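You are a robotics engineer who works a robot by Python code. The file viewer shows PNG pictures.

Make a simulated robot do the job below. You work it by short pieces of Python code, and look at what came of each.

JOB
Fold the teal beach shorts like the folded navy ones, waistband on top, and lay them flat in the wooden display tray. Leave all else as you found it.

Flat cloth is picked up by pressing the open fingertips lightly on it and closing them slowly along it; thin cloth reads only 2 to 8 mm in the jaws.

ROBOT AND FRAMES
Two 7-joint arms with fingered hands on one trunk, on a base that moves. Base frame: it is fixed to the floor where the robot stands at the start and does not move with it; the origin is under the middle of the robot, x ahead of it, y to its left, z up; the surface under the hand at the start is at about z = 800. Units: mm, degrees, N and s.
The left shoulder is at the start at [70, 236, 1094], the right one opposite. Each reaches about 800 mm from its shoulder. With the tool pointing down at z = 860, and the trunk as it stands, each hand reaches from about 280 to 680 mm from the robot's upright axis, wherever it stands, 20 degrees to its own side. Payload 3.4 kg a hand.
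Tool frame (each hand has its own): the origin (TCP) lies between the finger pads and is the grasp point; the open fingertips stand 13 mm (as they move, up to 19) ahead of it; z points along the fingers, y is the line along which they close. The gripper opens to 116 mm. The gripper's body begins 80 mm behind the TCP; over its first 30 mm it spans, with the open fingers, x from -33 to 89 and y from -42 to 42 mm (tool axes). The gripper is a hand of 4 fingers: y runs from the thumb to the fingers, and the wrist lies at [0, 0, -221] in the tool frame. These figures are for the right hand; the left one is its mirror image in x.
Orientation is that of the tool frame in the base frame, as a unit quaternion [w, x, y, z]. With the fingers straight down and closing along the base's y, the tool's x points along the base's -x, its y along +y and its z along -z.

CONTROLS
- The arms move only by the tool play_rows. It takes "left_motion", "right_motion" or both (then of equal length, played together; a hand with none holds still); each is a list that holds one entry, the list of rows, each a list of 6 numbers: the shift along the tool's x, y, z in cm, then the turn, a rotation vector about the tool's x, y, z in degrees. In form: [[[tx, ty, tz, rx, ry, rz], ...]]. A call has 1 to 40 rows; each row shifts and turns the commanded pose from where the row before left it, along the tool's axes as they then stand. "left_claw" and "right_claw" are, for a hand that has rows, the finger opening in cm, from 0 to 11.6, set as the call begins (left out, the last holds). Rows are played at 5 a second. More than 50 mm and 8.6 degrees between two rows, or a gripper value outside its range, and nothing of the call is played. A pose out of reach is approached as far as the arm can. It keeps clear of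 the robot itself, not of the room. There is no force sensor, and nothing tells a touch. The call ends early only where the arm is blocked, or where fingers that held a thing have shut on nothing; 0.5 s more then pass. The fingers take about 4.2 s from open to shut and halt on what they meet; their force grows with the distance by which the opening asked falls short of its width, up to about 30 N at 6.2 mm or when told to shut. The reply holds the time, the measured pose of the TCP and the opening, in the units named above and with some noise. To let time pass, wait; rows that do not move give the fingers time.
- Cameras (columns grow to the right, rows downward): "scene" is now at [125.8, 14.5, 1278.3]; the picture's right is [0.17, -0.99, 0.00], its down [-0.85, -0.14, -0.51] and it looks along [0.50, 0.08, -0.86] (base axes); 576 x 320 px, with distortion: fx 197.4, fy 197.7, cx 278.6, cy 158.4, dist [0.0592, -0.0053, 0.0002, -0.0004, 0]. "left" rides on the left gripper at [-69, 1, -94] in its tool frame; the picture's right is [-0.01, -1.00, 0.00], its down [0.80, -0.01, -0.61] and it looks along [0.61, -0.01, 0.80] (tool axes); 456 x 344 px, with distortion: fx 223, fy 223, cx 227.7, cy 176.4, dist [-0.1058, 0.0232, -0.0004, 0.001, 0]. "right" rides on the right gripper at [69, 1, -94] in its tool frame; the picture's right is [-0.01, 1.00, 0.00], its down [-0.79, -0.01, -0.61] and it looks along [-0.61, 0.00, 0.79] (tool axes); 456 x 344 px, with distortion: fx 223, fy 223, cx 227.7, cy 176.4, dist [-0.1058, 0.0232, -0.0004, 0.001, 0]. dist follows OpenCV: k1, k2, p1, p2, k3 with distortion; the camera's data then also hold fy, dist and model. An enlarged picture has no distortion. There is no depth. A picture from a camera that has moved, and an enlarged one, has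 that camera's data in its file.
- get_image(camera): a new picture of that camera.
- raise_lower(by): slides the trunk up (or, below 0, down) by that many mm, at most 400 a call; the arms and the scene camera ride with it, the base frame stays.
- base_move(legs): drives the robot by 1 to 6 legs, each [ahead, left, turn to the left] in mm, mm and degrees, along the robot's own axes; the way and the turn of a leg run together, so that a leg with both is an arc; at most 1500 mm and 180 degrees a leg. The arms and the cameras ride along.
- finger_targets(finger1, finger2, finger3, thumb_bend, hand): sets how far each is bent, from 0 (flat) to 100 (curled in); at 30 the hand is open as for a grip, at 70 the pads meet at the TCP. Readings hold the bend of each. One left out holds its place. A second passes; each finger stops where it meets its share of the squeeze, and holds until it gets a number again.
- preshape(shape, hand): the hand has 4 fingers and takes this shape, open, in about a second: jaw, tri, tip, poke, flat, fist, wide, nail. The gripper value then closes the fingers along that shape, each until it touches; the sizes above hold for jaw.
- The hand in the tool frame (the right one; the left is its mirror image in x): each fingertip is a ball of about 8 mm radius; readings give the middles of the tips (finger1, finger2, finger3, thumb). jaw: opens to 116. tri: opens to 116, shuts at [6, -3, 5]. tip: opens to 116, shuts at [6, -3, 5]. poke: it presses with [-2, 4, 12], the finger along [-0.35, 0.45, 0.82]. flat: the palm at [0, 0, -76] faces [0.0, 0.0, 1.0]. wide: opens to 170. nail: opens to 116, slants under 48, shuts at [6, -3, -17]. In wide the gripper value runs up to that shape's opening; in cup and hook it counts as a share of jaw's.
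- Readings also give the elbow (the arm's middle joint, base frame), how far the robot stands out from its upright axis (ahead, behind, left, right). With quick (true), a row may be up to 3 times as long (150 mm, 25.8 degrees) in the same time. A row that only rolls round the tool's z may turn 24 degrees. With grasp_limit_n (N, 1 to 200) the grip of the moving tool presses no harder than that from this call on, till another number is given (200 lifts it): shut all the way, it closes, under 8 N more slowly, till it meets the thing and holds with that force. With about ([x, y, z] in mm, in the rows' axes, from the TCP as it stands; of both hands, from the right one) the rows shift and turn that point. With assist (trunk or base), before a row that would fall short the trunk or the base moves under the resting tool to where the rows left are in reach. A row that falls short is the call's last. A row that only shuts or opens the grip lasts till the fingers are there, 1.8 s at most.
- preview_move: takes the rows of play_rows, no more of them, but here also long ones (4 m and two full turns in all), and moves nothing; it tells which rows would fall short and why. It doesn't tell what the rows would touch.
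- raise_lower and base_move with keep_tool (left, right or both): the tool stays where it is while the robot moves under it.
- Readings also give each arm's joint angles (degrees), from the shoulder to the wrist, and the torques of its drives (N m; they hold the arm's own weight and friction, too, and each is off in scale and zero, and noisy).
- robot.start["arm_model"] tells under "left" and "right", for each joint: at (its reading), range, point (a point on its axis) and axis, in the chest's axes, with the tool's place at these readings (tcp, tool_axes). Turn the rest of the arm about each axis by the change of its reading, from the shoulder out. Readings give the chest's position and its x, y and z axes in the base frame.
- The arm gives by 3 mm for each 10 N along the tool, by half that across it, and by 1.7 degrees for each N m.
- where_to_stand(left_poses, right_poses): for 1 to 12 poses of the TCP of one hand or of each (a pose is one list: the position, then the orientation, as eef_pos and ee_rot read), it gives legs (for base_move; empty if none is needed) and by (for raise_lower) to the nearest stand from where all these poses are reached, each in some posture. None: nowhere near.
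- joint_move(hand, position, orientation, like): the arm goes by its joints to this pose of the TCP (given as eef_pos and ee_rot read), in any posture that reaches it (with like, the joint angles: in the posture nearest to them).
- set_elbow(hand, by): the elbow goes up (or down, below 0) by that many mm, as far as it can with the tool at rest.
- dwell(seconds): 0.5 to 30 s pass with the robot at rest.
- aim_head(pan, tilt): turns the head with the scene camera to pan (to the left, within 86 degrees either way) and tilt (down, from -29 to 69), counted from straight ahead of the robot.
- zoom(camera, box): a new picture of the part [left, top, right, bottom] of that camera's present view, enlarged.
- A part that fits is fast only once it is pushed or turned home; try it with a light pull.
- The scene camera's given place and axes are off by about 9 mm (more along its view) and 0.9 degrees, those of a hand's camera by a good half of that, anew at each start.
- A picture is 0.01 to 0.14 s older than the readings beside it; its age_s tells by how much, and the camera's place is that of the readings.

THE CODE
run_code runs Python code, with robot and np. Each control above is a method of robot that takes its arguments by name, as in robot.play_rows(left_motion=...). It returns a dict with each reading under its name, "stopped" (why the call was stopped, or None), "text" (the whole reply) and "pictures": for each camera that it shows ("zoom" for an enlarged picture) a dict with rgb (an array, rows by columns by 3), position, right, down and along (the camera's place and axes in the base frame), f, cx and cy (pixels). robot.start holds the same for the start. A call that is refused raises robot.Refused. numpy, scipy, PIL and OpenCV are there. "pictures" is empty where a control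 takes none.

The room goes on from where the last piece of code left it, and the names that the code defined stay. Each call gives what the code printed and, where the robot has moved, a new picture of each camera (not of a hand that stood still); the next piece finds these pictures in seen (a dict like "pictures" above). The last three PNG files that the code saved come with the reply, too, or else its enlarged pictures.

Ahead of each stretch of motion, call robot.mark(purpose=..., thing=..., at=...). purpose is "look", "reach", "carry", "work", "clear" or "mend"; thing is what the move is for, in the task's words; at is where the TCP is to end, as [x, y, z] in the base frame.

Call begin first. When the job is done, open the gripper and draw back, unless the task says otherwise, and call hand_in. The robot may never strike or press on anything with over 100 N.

Request:
begin()

```text
The code runs in /workdir/runs/start0.
time_s: 0.0
left_eef_pos: [300.3, 430.5, 954.9]
left_ee_rot: [0.0, 0.0, 1.0, 0.0]
left_width: 115.9
left_shape: jaw
left_bend: [30.0, 30.0, 30.0, 30.0]
left_fingertips: [[-18.8, 66.5, 5.8], [19.0, 65.8, 5.7], [19.6, -65.8, 5.0], [-19.1, -66.6, 4.8]]
left_joint angles: [29.7, 133.0, -33.8, 127.0, 122.2, -71.8, 98.3]
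left_joint torques: [2.03, 6.9, 4.61, -2.47, 0.01, -0.02, -0.01]
left_elbow: [4.0, 447.0, 1257.0]
right_eef_pos: [521.9, 29.8, 1030.8]
right_ee_rot: [-0.002, 0.0, 1.0, -0.002]
right_width: 115.9
right_shape: jaw
right_bend: [30.0, 30.0, 30.0, 30.0]
right_fingertips: [[18.6, 65.5, 4.9], [-19.0, 66.0, 5.6], [-18.7, -65.8, 5.2], [19.7, -65.6, 4.6]]
right_joint angles: [120.4, -4.3, -111.5, 50.8, -52.1, 92.8, 140.1]
right_joint torques: [12.88, 2.49, 4.26, -3.56, 0.03, 0.11, -0.11]
right_elbow: [309.0, -189.0, 1222.0]
trunk travel left (down, up): [-600.0, 340.0]
robot x, y, heading: [3.6, 2.2, 0.0]
stands out: [570.0, 260.0, 520.0, 290.0]
chest position: [2.3, 1.8, 1093.5]
chest axes: [[1.0, 0.0, -0.0021], [0.0, 1.0, -0.0016], [0.0021, 0.0016, 1.0]]
head pan, tilt: [9.6, 59.1]
at 0 s; pictures: scene, right, left
```

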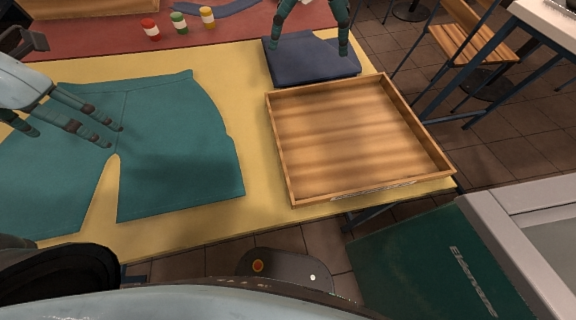

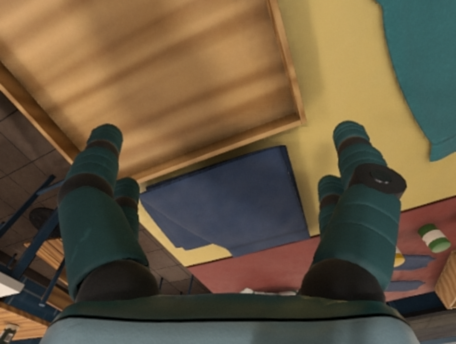

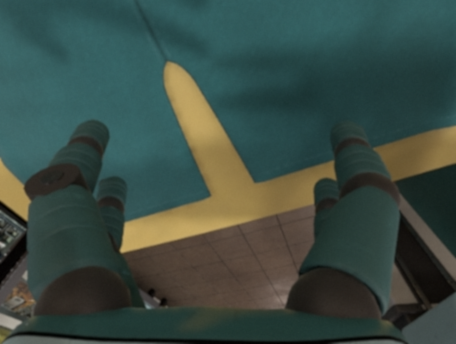

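```python
import pprint
print(robot.start.keys())
for k,v in robot.start['pictures'].items():
    print(k,{a:(b if a!='rgb' else b.shape) for a,b in v.items()})
pprint.pprint(robot.start['arm_model'])
r=robot.zoom(camera='scene',box=[240,20,400,110])
r=robot.zoom(camera='right',box=[120,120,330,280])
r=robot.zoom(camera='scene',box=[0,50,288,250])
```

```text
dict_keys(['stopped', 'text', 'time_s', 'left_eef_pos', 'left_ee_rot', 'left_width', 'left_shape', 'left_bend', 'left_fingertips', 'left_joint angles', 'left_joint torques', 'left_elbow', 'right_eef_pos', 'right_ee_rot', 'right_width', 'right_shape', 'right_bend', 'right_fingertips', 'right_joint angles', 'right_joint torques', 'right_elbow', 'trunk travel left (down, up)', 'robot x, y, heading', 'stands out', 'chest position', 'chest axes', 'head pan, tilt', 'pictures', 'arm_model'])
scene {'position': array([ 125.8,   14.5, 1278.3]), 'right': array([ 0.1674, -0.9859,  0.0013]), 'down': array([-0.8474, -0.1446, -0.5109]), 'along': array([ 0.5039,  0.0845, -0.8596]), 'f': 197.4, 'cx': 278.6, 'cy': 158.4, 'fy': 197.7, 'dist': array([ 0.0592, -0.0053,  0.0002, -0.0004,  0.    ]), 'model': 'radial', 'age_s': 0.029, 'rgb': (320, 576, 3)}
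right {'position': array([ 453.3,   31.2, 1125.6]), 'right': array([ 0.0074,  1.    , -0.005 ]), 'down': array([ 0.797 , -0.0028,  0.6039]), 'along': array([ 0.6039, -0.0085, -0.797 ]), 'f': 223.0, 'cx': 227.7, 'cy': 176.4, 'fy': 223.0, 'dist': array([-0.1058,  0.0232, -0.0004,  0.001 ,  0.    ]), 'model': 'radial', 'age_s': 0.025, 'rgb': (344, 456, 3)}
left {'position': array([ 370.1,  431.5, 1049.3]), 'right': array([ 0.0097, -1.    ,  0.0025]), 'down': array([-0.7947, -0.0063,  0.607 ]), 'along': array([-0.6069, -0.0079, -0.7947]), 'f': 223.0, 'cx': 227.7, 'cy': 176.4, 'fy': 223.0, 'dist': array([-0.1058,  0.0232, -0.0004,  0.001 ,  0.    ]), 'model': 'radial', 'age_s': 0.041, 'rgb': (344, 456, 3)}
{'left': {'at': [29.66, 133.02, -33.8, 127.0, 122.24, -71.78, 98.29],
          'axis': [[0.0, -1.0, -0.0016],
                   [0.8679, -0.0008, 0.4967],
                   [0.3389, -0.7301, -0.5933],
                   [-0.1811, 0.5682, -0.8027],
                   [-0.9413, 0.1363, 0.3088],
                   [-0.1444, -0.9895, -0.0033],
                   [-0.0044, -0.0027, 1.0]],
          'point': [[67.7, 167.4, 0.5],
                    [67.7, 234.3, 0.6],
                    [39.9, 294.2, 49.3],
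                    [1.5, 444.9, 164.6],
                    [101.1, 454.9, 149.3],
                    [295.3, 426.8, 85.5],
                    [295.6, 426.9, 30.5]],
          'range': [[-66.0, 170.0],
                    [-23.0, 147.0],
                    [-147.0, 147.0],
                    [2.0, 144.0],
                    [-164.0, 164.0],
                    [-115.0, 115.0],
                    [-172.0, 172.0]],
          'slides': [False, False, False, False, False, False, False],
          'tcp': [296.3, 427.4, -135.9],
          'tool_axes': [[-1.0, 0.0002, -0.0044],
                        [0.0002, 1.0, 0.0027],
                        [0.0044, 0.0027, -1.0]]},
 'right': {'at': [120.43, -4.32, -111.52, 50.8, -52.1, 92.8, 140.06],
           'axis': [[0.0, -1.0, -0.0016],
                    [0.5083, 0.0014, -0.8612],
                    [0.8587, 0.0744, 0.507],
                    [-0.4967, 0.3645, 0.7877],
                    [0.6405, 0.7664, 0.0492],
                    [-0.7673, 0.6413, -0.0007],
                    [0.0008, -0.0002, -1.0]],
           'point': [[67.7, -171.0, 0.0],
                     [67.7, -237.9, -0.2],
                     [138.2, -231.8, 41.4],
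                     [306.2, -190.9, 128.5],
                     [385.2, -131.6, 150.9],
                     [517.4, 26.5, 161.0],
                     [517.4, 26.5, 106.0]],
           'range': [[-66.0, 170.0],
                     [-23.0, 147.0],
                     [-147.0, 147.0],
                     [2.0, 144.0],
                     [-164.0, 164.0],
                     [-115.0, 115.0],
                     [-172.0, 172.0]],
           'slides': [False, False, False, False, False, False, False],
           'tcp': [517.6, 26.5, -60.4],
           'tool_axes': [[-1.0, -0.0008, -0.0008],
                         [-0.0008, 1.0, -0.0002],
                         [0.0008, -0.0002, -1.0]]}}
at 0 s; pictures: 002_zoom.png, 003_zoom.png, 004_zoom.png
```

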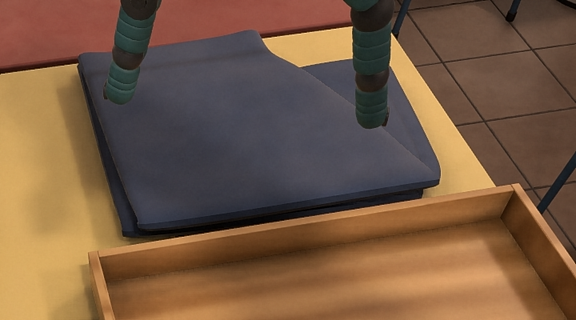

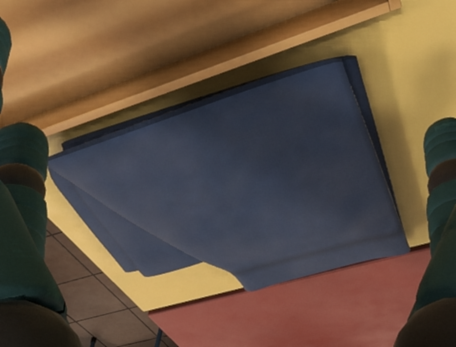

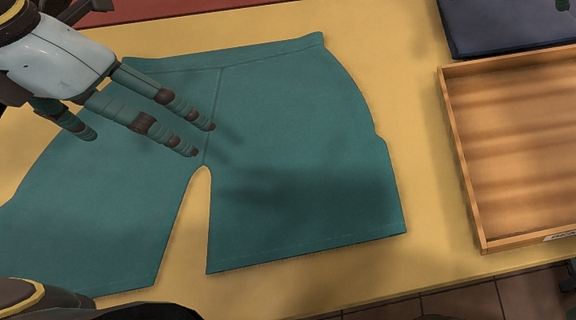

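```python
import cv2
from PIL import Image, ImageDraw
from scipy.spatial.transform import Rotation as Rot
def camK(p):
    K=np.array([[p['f'],0,p['cx']],[0,p.get('fy',p['f']),p['cy']],[0,0,1.]])
    d=np.array(p.get('dist',np.zeros(5)),float) if p.get('dist') is not None else np.zeros(5)
    R=np.array([p['right'],p['down'],p['along']],float)
    return K,d,R,np.array(p['position'],float)
def proj(p,P):
    K,d,R,t=camK(p)
    P=np.asarray(P,float).reshape(-1,3)
    c=(P-t)@R.T
    z=c[:,2]; x=c[:,0]/z; y=c[:,1]/z
    r2=x*x+y*y
    k=1+d[0]*r2+d[1]*r2**2+d[4]*r2**3
    xd=x*k+2*d[2]*x*y+d[3]*(r2+2*x*x); yd=y*k+d[2]*(r2+2*y*y)+2*d[3]*x*y
    uv=np.stack([K[0,0]*xd+K[0,2],K[1,1]*yd+K[1,2]],1)
    uv[(z<=1)|(r2>4.5)]=-1000
    return uv
def ray(p,uv):
    K,d,R,t=camK(p)
    uv=np.asarray(uv,float).reshape(-1,1,2)
    n=cv2.undistortPointsIter(uv,K,d,None,None,(cv2.TERM_CRITERIA_COUNT|cv2.TERM_CRITERIA_EPS,50,1e-9)).reshape(-1,2)
    v=np.c_[n,np.ones(len(n))]@R
    return t,v/np.linalg.norm(v,axis=1,keepdims=True)
def hit(p,uv,z=800):
    t,v=ray(p,uv)
    return t+v*((z-t[2])/v[:,2])[:,None]
def tri(obs):
    A=np.zeros((3,3));b=np.zeros(3)
    for p,uv in obs:
        t,v=ray(p,uv);v=v[0];M=np.eye(3)-np.outer(v,v);A+=M;b+=M@t
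    P=np.linalg.solve(A,b)
    return P,[float(np.linalg.norm(np.cross(P-ray(p,uv)[0],ray(p,uv)[1][0]))) for p,uv in obs]
def ortho(p,xr=(150,850),yr=(-350,850),z=800,s=1.0,name=None,grid=100):
    xs=np.arange(xr[1],xr[0],-1/s); ys=np.arange(yr[1],yr[0],-1/s)
    X,Y=np.meshgrid(xs,ys,indexing='ij')
    uv=proj(p,np.stack([X,Y,np.full_like(X,z)],-1)).reshape(len(xs),len(ys),2).astype(np.float32)
    im=cv2.remap(np.ascontiguousarray(p['rgb']).astype(np.uint8),uv[...,0],uv[...,1],cv2.INTER_CUBIC)
    if name:
        I=Image.fromarray(im);D=ImageDraw.Draw(I,'RGBA')
        if grid:
          for x in range(int(np.ceil(xr[0]/grid)*grid),xr[1],grid):
            r=(xr[1]-x)*s;D.line([(0,r),(I.width,r)],fill=(255,255,255,70));D.text((2,r),str(x),fill=(255,255,255,255))
          for y in range(int(np.ceil(yr[0]/grid)*grid),yr[1],grid):
            c=(yr[1]-y)*s;D.line([(c,0),(c,I.height)],fill=(255,255,255,70));D.text((c+2,2),str(y),fill=(255,255,255,255))
        I.save(name)
    return im
S=robot.start['pictures']
ortho(S['scene'],name='o1.png');ortho(S['right'],name='o2.png');ortho(S['left'],name='o3.png')
```

```text
at 0 s; pictures: o1.png, o2.png, o3.png
```

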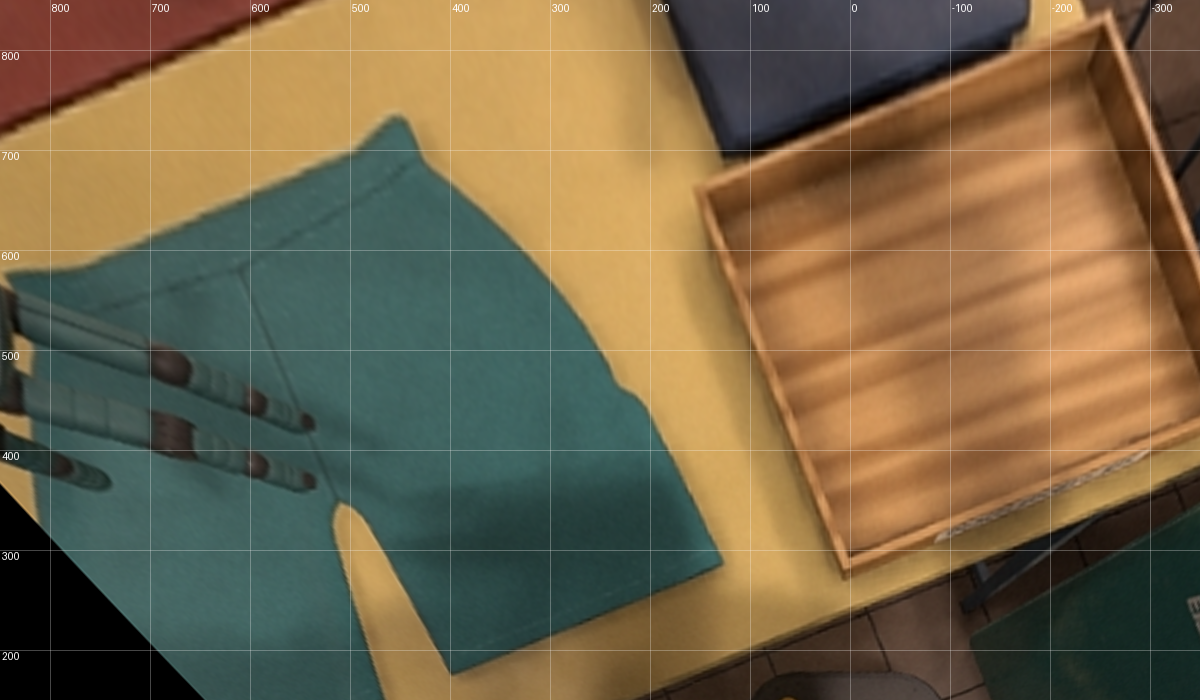

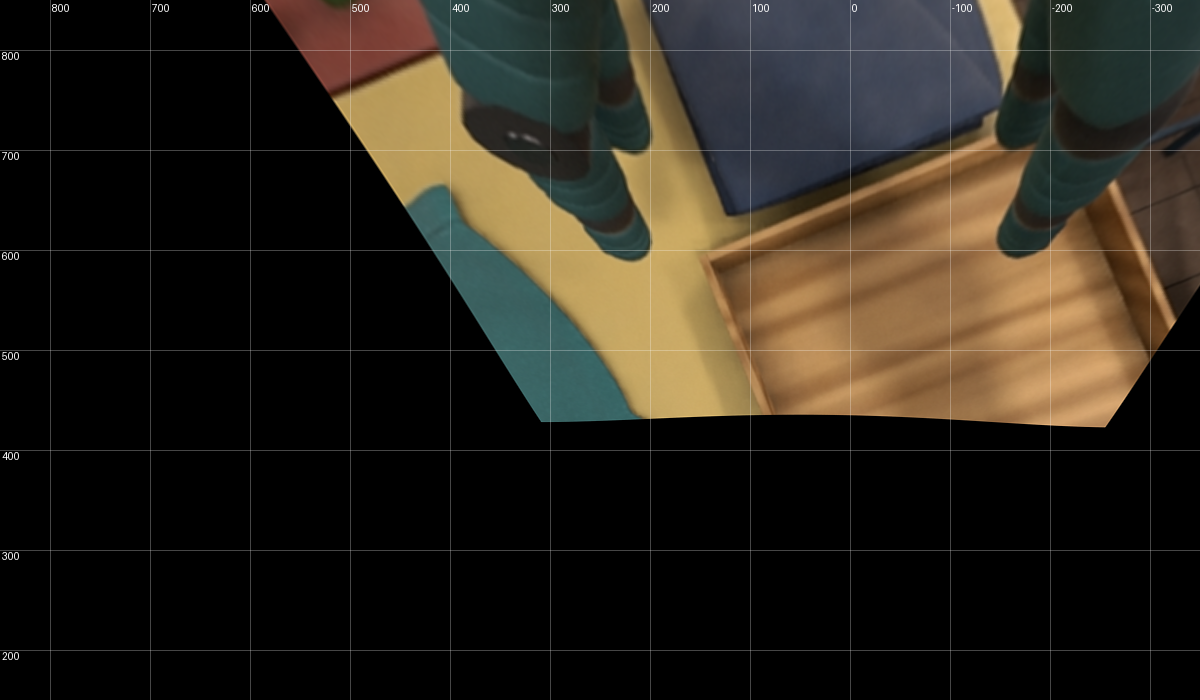

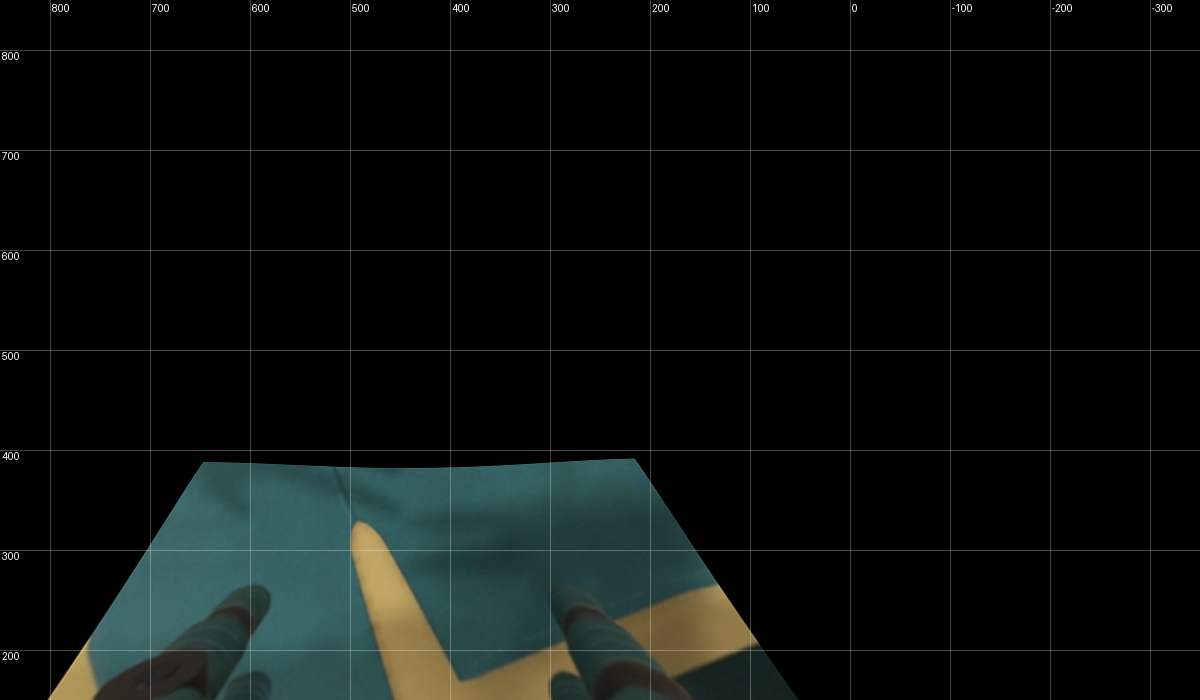

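```python
def back(p,xy,z=800): return proj(p,[[xy[0],xy[1],z]])[0]
sc,rc,lc=S['scene'],S['right'],S['left']
print('crotch',tri([(sc,back(sc,(349,506))),(lc,back(lc,(329,492)))]))
print('hem inner R',tri([(sc,back(sc,(175,399))),(lc,back(lc,(168,390)))]))
print('waist R',tri([(sc,back(sc,(735,448))),(rc,back(rc,(666,406)))]))
print('tray far left top',tri([(sc,back(sc,(662,156))),(rc,back(rc,(594,150)))]))
print('navy near left',tri([(sc,back(sc,(692,128))),(rc,back(rc,(633,126)))]))
for c in ['scene','left','right']:
    Image.fromarray(S[c]['rgb'].astype(np.uint8)).resize((S[c]['rgb'].shape[1]*2,S[c]['rgb'].shape[0]*2),Image.LANCZOS).save(c+'.png')
```

```text
crotch (array([335.63398785, 483.91177375, 824.36505649]), [3.2689422453892423, 3.2689422453888994])
hem inner R (array([174.45330794, 391.68430735, 808.57093261]), [0.49750171649684966, 0.4975017164969543])
waist R (array([648.55325928, 378.60103375, 848.96576297]), [19.54055263294519, 19.54055263294511])
tray far left top (array([555.72064251, 122.67386067, 892.12038639]), [5.935798948998186, 5.9357989489981104])
navy near left (array([584.40633417, 103.37342992, 889.631771  ]), [3.349970571084869, 3.349970571084931])
at 0 s; pictures: scene.png, left.png, right.png
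```

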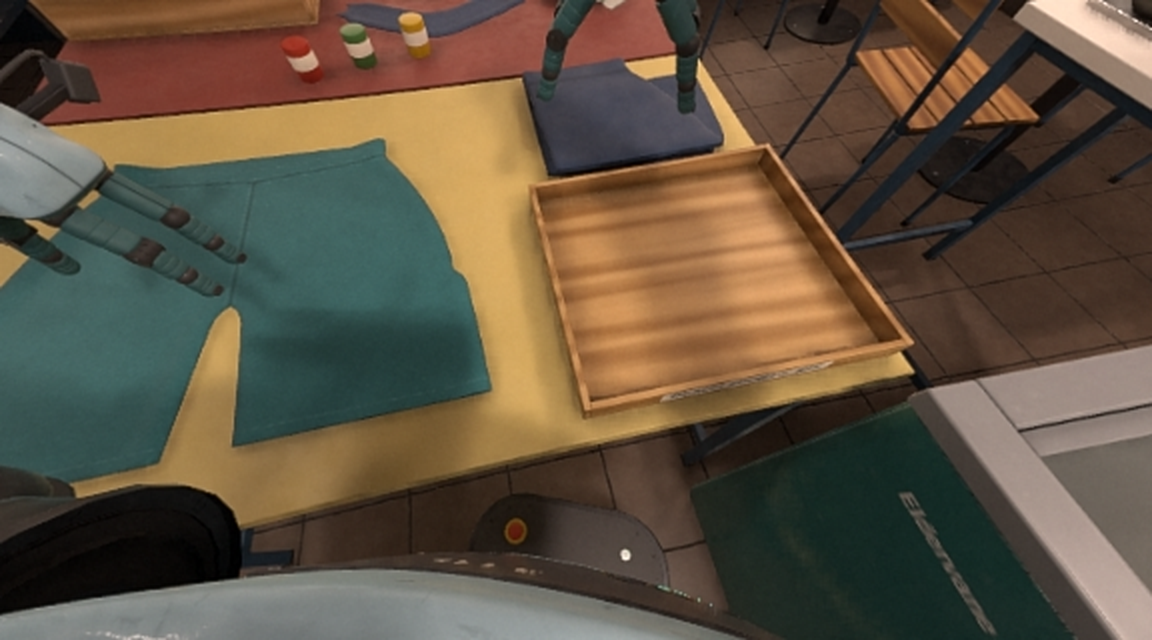

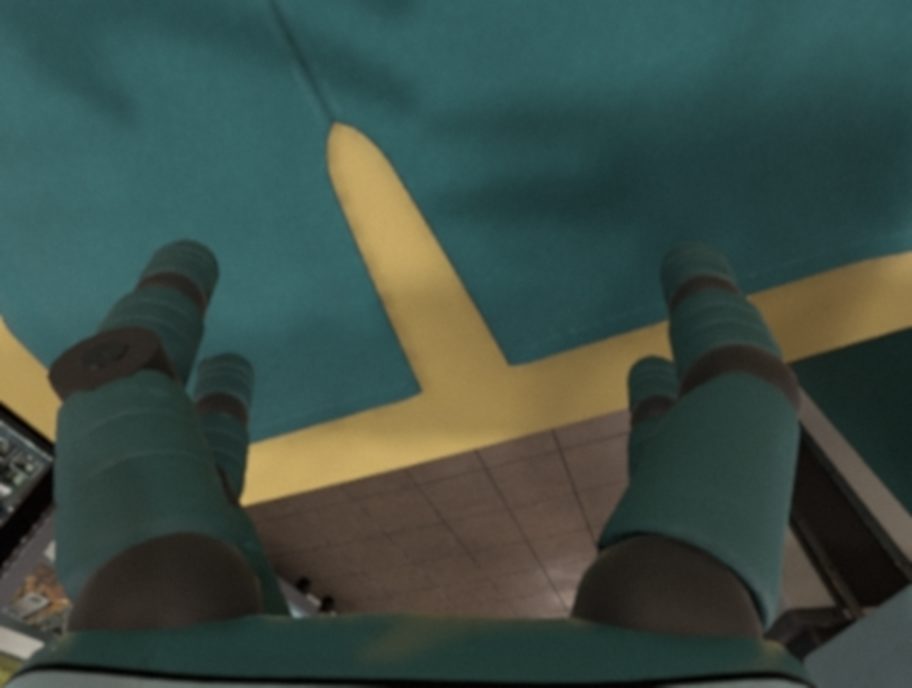

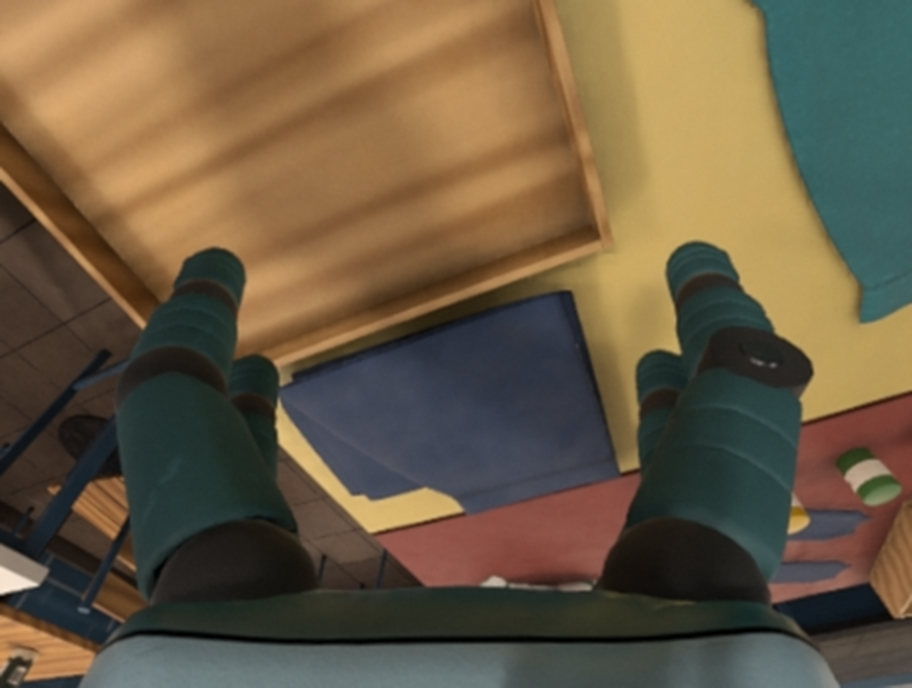

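```python
def Rq(q): return Rot.from_quat([q[1],q[2],q[3],q[0]]).as_matrix()
def tips(r,h):
    return np.array(r[h+'_eef_pos'])+np.array(r[h+'_fingertips'])@Rq(r[h+'_ee_rot']).T
def overlay(p,P,name,sc=2,col=(255,0,0)):
    I=Image.fromarray(p['rgb'].astype(np.uint8)); I=I.resize((I.width*sc,I.height*sc),Image.LANCZOS);D=ImageDraw.Draw(I)
    for u,v in proj(p,P):
        u=(u+.5)*sc-.5;v=(v+.5)*sc-.5
        D.ellipse([u-2,v-2,u+2,v+2],fill=col)
    I.save(name)
T=np.r_[tips(robot.start,'left'),tips(robot.start,'right')]
z=robot.zoom(camera='scene',box=[250,0,370,67])['pictures']['zoom']; overlay(z,T,'a.png')
z2=robot.zoom(camera='scene',box=[0,80,150,163])['pictures']['zoom']; overlay(z2,T,'b.png')
overlay(S['right'],T,'c.png')
print({k:v for k,v in z.items() if k!='rgb'})
```

```text
{'position': array([ 125.8,   14.5, 1278.3]), 'right': array([ 0.1674, -0.9859,  0.0013]), 'down': array([-0.8474, -0.1446, -0.5109]), 'along': array([ 0.5039,  0.0845, -0.8596]), 'f': 966.9, 'cx': 138.1, 'cy': 753.0, 'age_s': 0.029}
at 0 s; pictures: a.png, b.png, c.png
```

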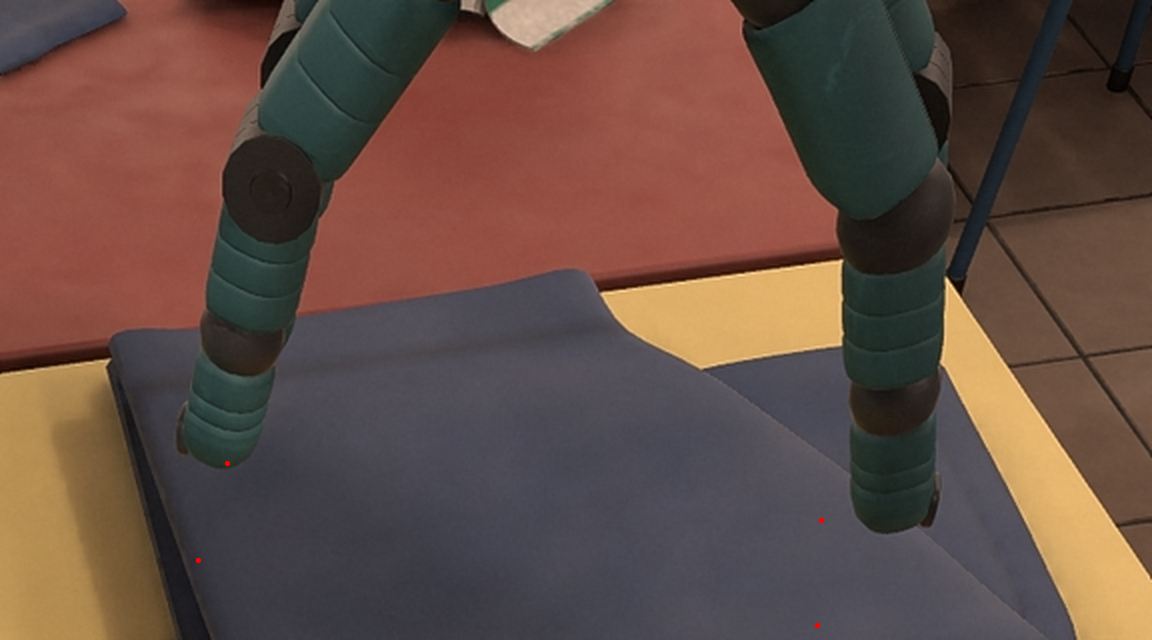

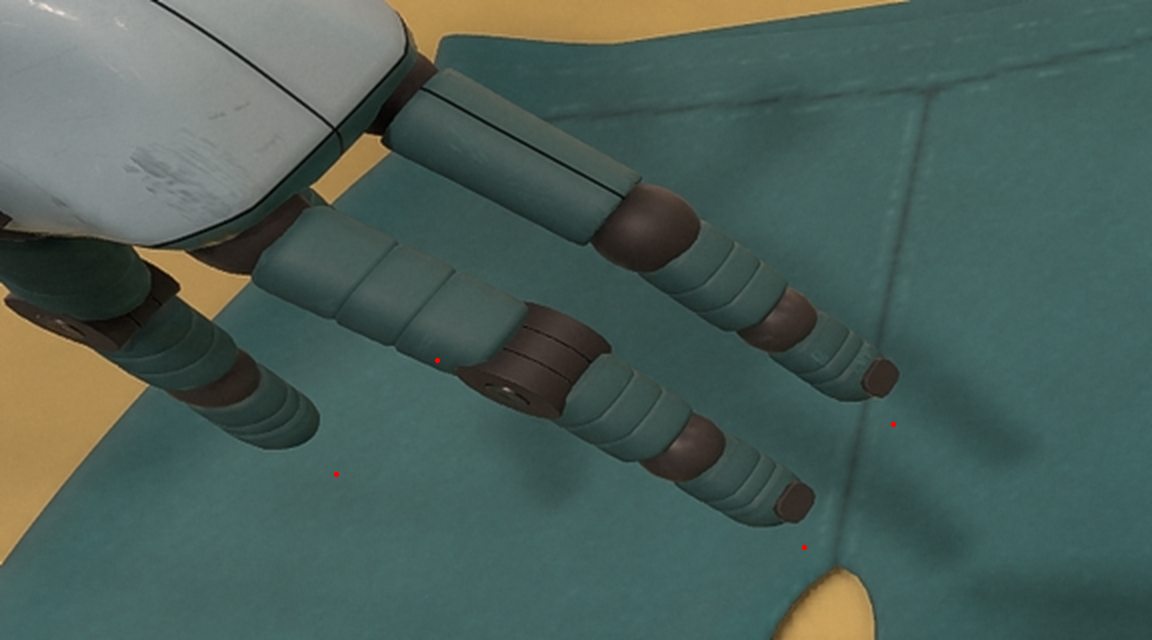

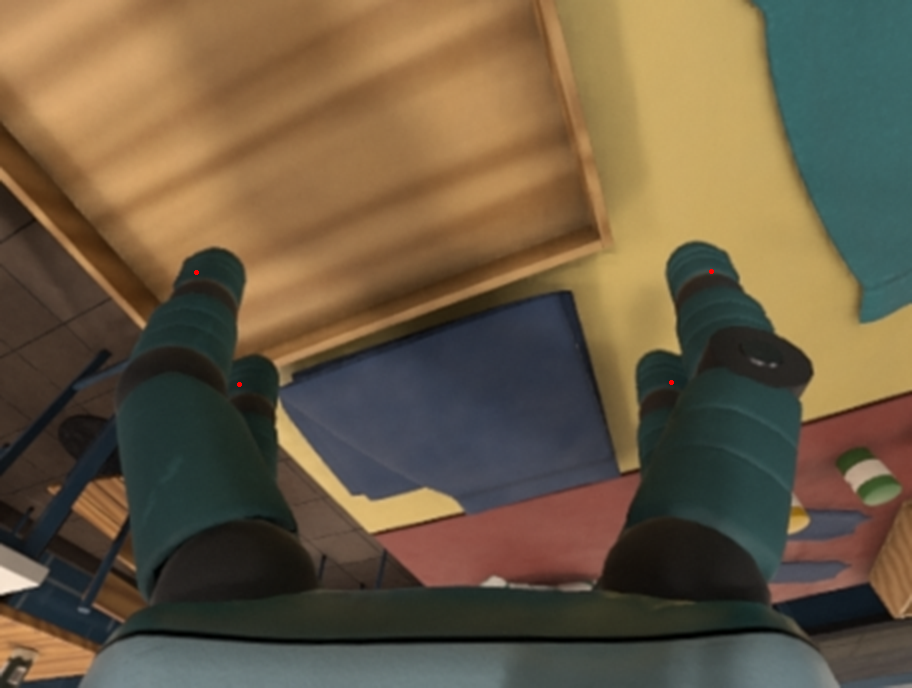

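```python
LOG=[]  # (readings, pictures)
Z0a,Z0b=z,z2
Z0={}
for nm,(cam,box) in {'navy':('scene',[255,25,375,92]),'tray':('scene',[250,60,470,215]),'teal':('scene',[60,55,260,230]),'rn':('right',[130,100,330,270]),'rw':('right',[340,0,456,180]),'ll':('left',[130,40,290,220])}.items():
    Z0[nm]=robot.zoom(camera=cam,box=box)['pictures']['zoom']
def save(p,name,sc=2):
    I=Image.fromarray(p['rgb'].astype(np.uint8)); I.resize((int(I.width*sc),int(I.height*sc)),Image.LANCZOS).save(name)
robot.mark(purpose='look',thing='teal beach shorts',at=[300,430,955])
r1=robot.aim_head(pan=60,tilt=60)
print(r1['text'])
P1=robot.get_image(camera='scene')['pictures']['scene']
save(Z0['navy'],'a.png');save(Z0['rn'],'b.png');save(P1,'c.png')
```

```text
time_s: 1.6
left_eef_pos: [300.6, 430.3, 955.0]
left_ee_rot: [0.0, 0.0, 1.0, -0.001]
left_width: 115.9
left_shape: jaw
left_bend: [30.0, 30.0, 30.0, 30.0]
left_fingertips: [[-18.8, 66.5, 5.8], [19.0, 65.8, 5.7], [19.6, -65.8, 5.0], [-19.1, -66.6, 4.8]]
left_joint angles: [29.6, 132.9, -33.7, 126.9, 122.3, -71.9, 98.3]
left_joint torques: [2.0, 7.15, 4.72, -2.41, 0.03, -0.02, -0.01]
left_elbow: [5.0, 447.0, 1257.0]
right_eef_pos: [521.8, 29.8, 1030.7]
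right_ee_rot: [-0.003, 0.0, 1.0, -0.003]
right_width: 115.9
right_shape: jaw
right_bend: [30.0, 30.0, 30.0, 30.0]
right_fingertips: [[18.6, 65.5, 4.9], [-19.0, 66.0, 5.6], [-18.7, -65.8, 5.2], [19.7, -65.6, 4.6]]
right_joint angles: [120.4, -4.4, -111.5, 50.7, -52.1, 92.9, 140.0]
right_joint torques: [13.05, 2.33, 4.32, -3.42, 0.06, 0.09, -0.13]
right_elbow: [309.0, -189.0, 1221.0]
trunk travel left (down, up): [-600.0, 340.0]
robot x, y, heading: [3.6, 2.2, 0.0]
stands out: [570.0, 260.0, 520.0, 290.0]
chest position: [2.3, 1.8, 1093.5]
chest axes: [[1.0, 0.0, -0.0021], [0.0, 1.0, -0.0017], [0.0021, 0.0017, 1.0]]
head pan, tilt: [60.0, 60.0]
at 2 s; pictures: scene, a.png, b.png, c.png
```

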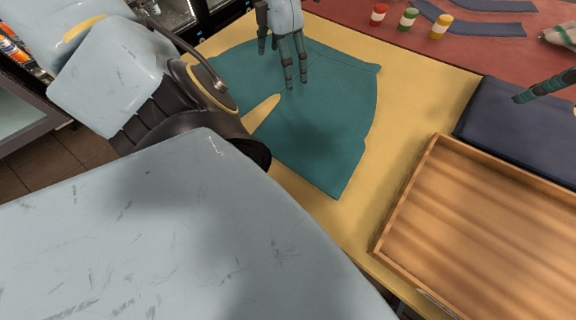

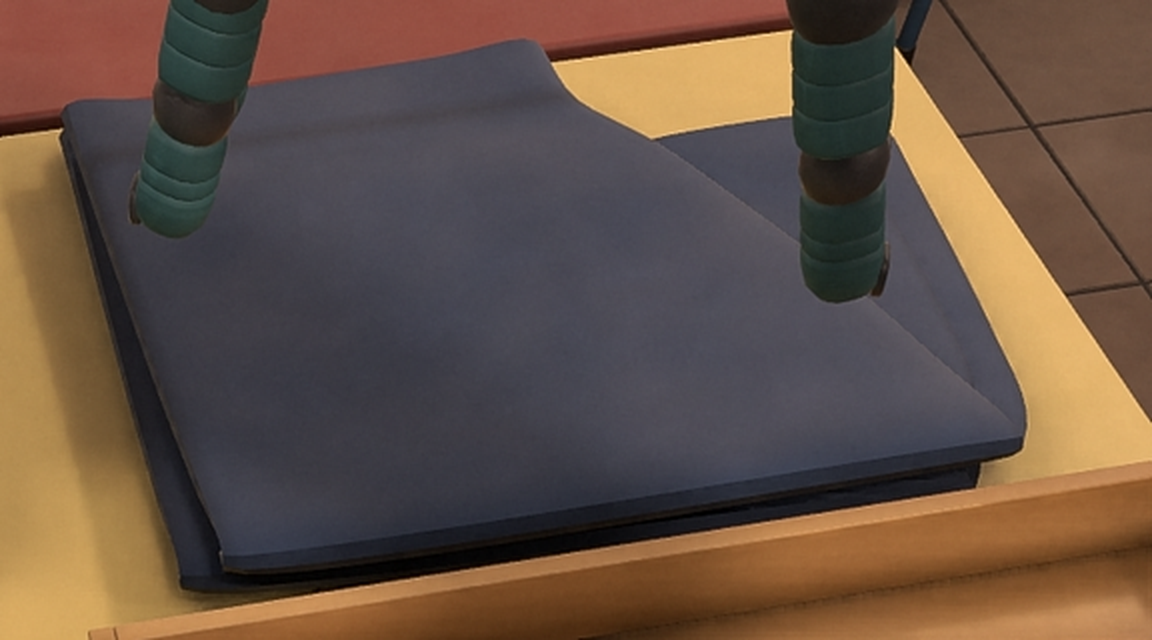

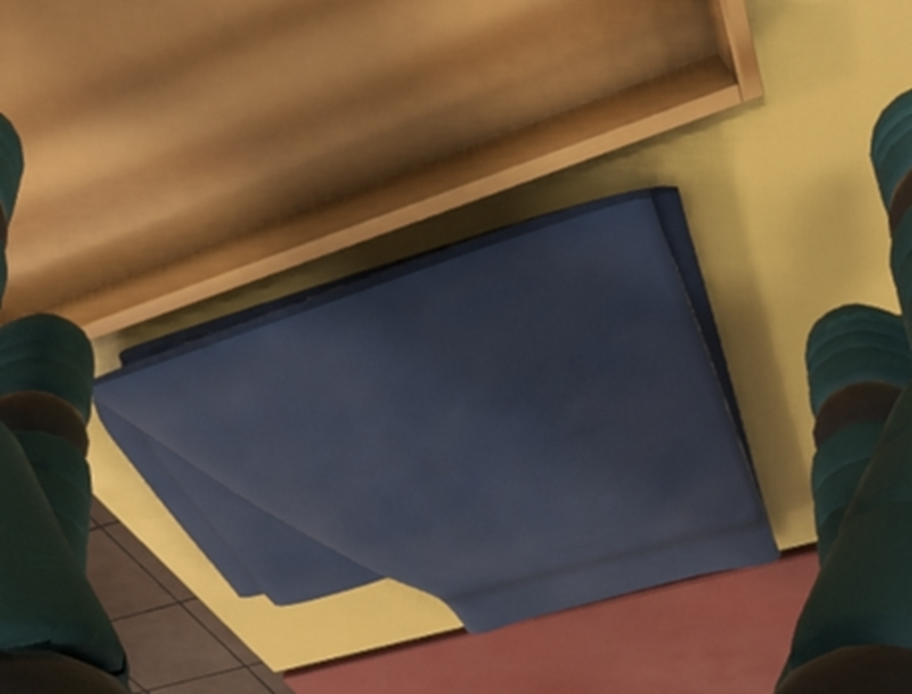

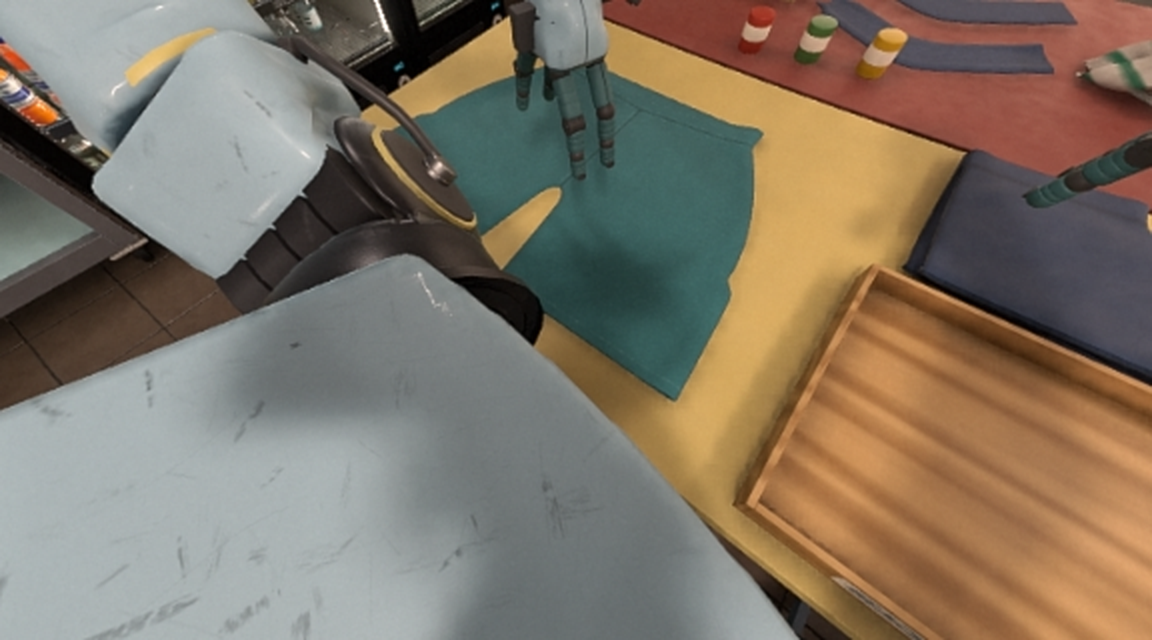

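```python
Z1={}
for nm,(cam,box) in {'teal':('scene',[180,10,400,210]),'tray':('scene',[350,60,576,270]),'lh':('scene',[230,20,360,110])}.items():
    Z1[nm]=robot.zoom(camera=cam,box=box)['pictures']['zoom']
for k in Z1: print(k,Z1[k]['rgb'].shape)
for k in Z0: print(k,Z0[k]['rgb'].shape)
save(Z1['teal'],'a.png',3);save(Z1['tray'],'b.png',3);save(Z1['lh'],'c.png',2)
```

```text
teal (320, 576, 3)
tray (320, 576, 3)
lh (320, 576, 3)
navy (320, 576, 3)
tray (320, 576, 3)
teal (320, 576, 3)
rn (347, 456, 3)
rw (347, 456, 3)
ll (347, 456, 3)
at 2 s; pictures: a.png, b.png, c.png
```

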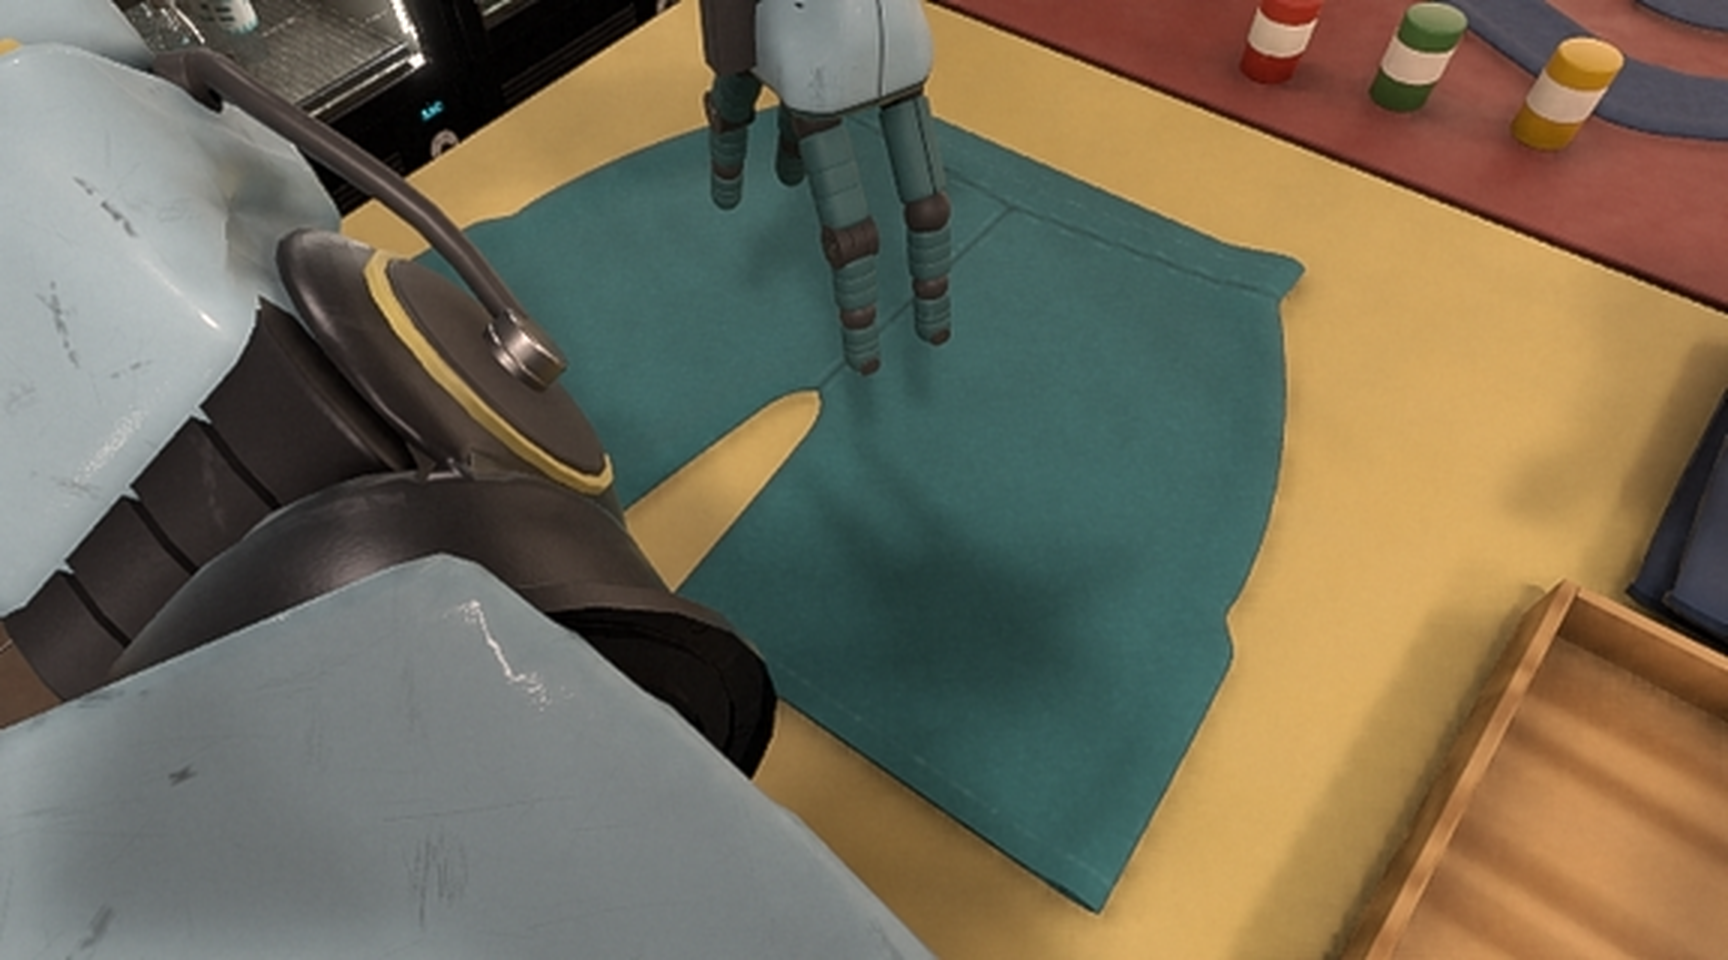

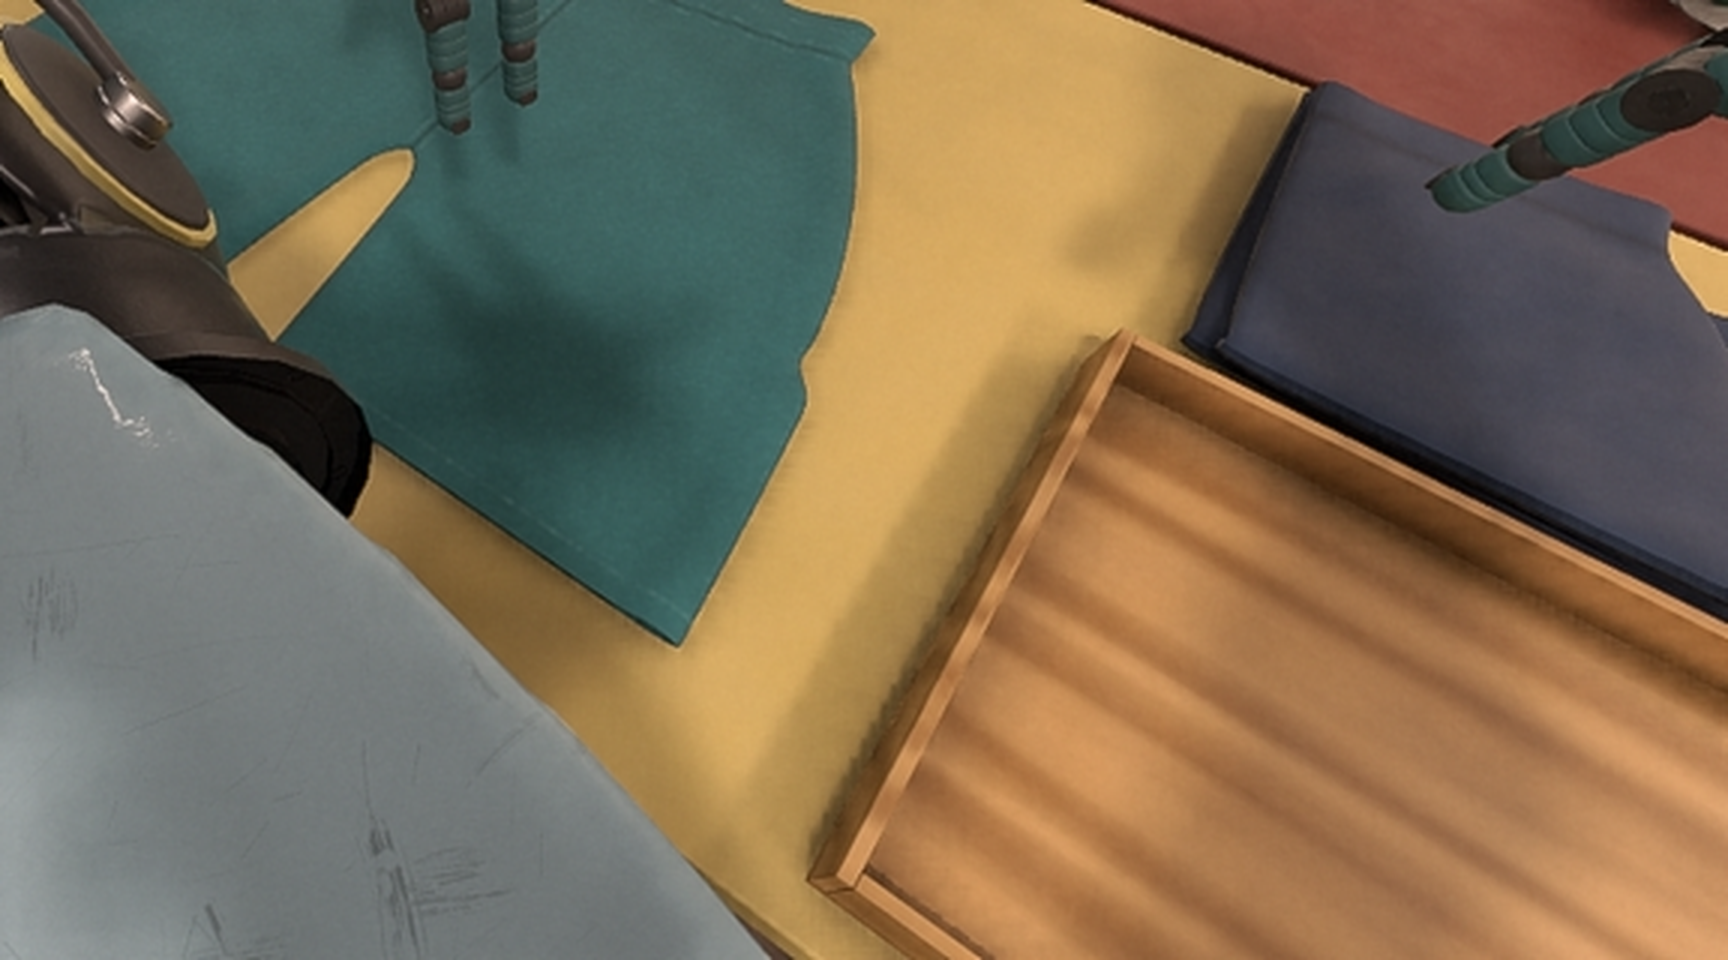

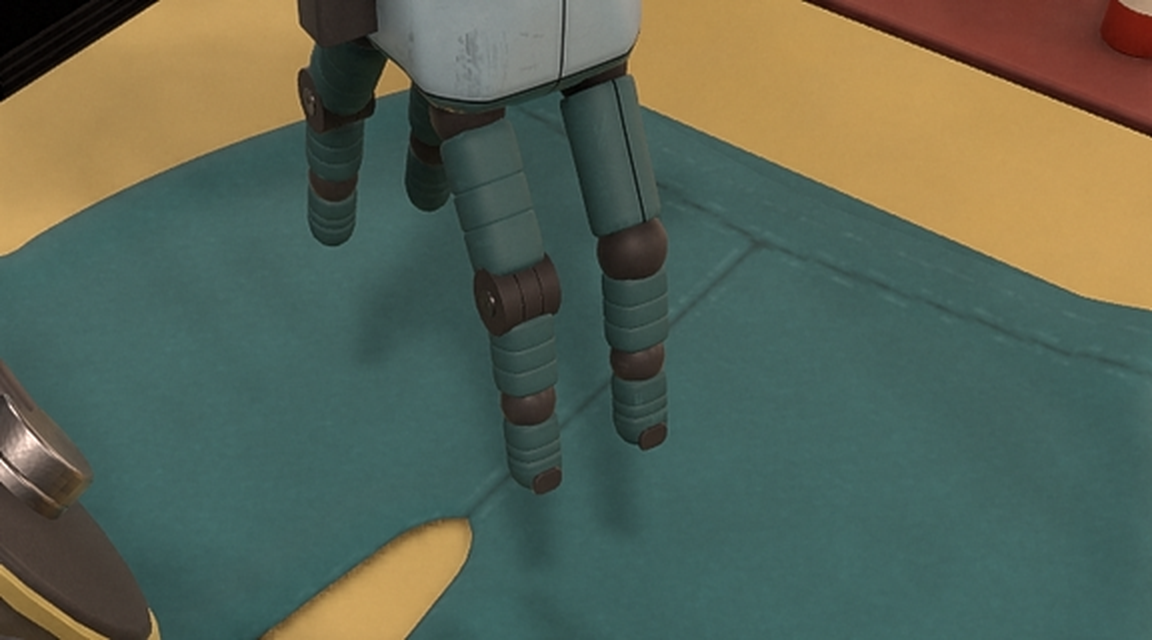

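```python
save(Z0['teal'],'a.png',3);save(Z0['tray'],'b.png',2);save(Z0['ll'],'c.png',2)
```

```text
at 2 s; pictures: a.png, b.png, c.png
```

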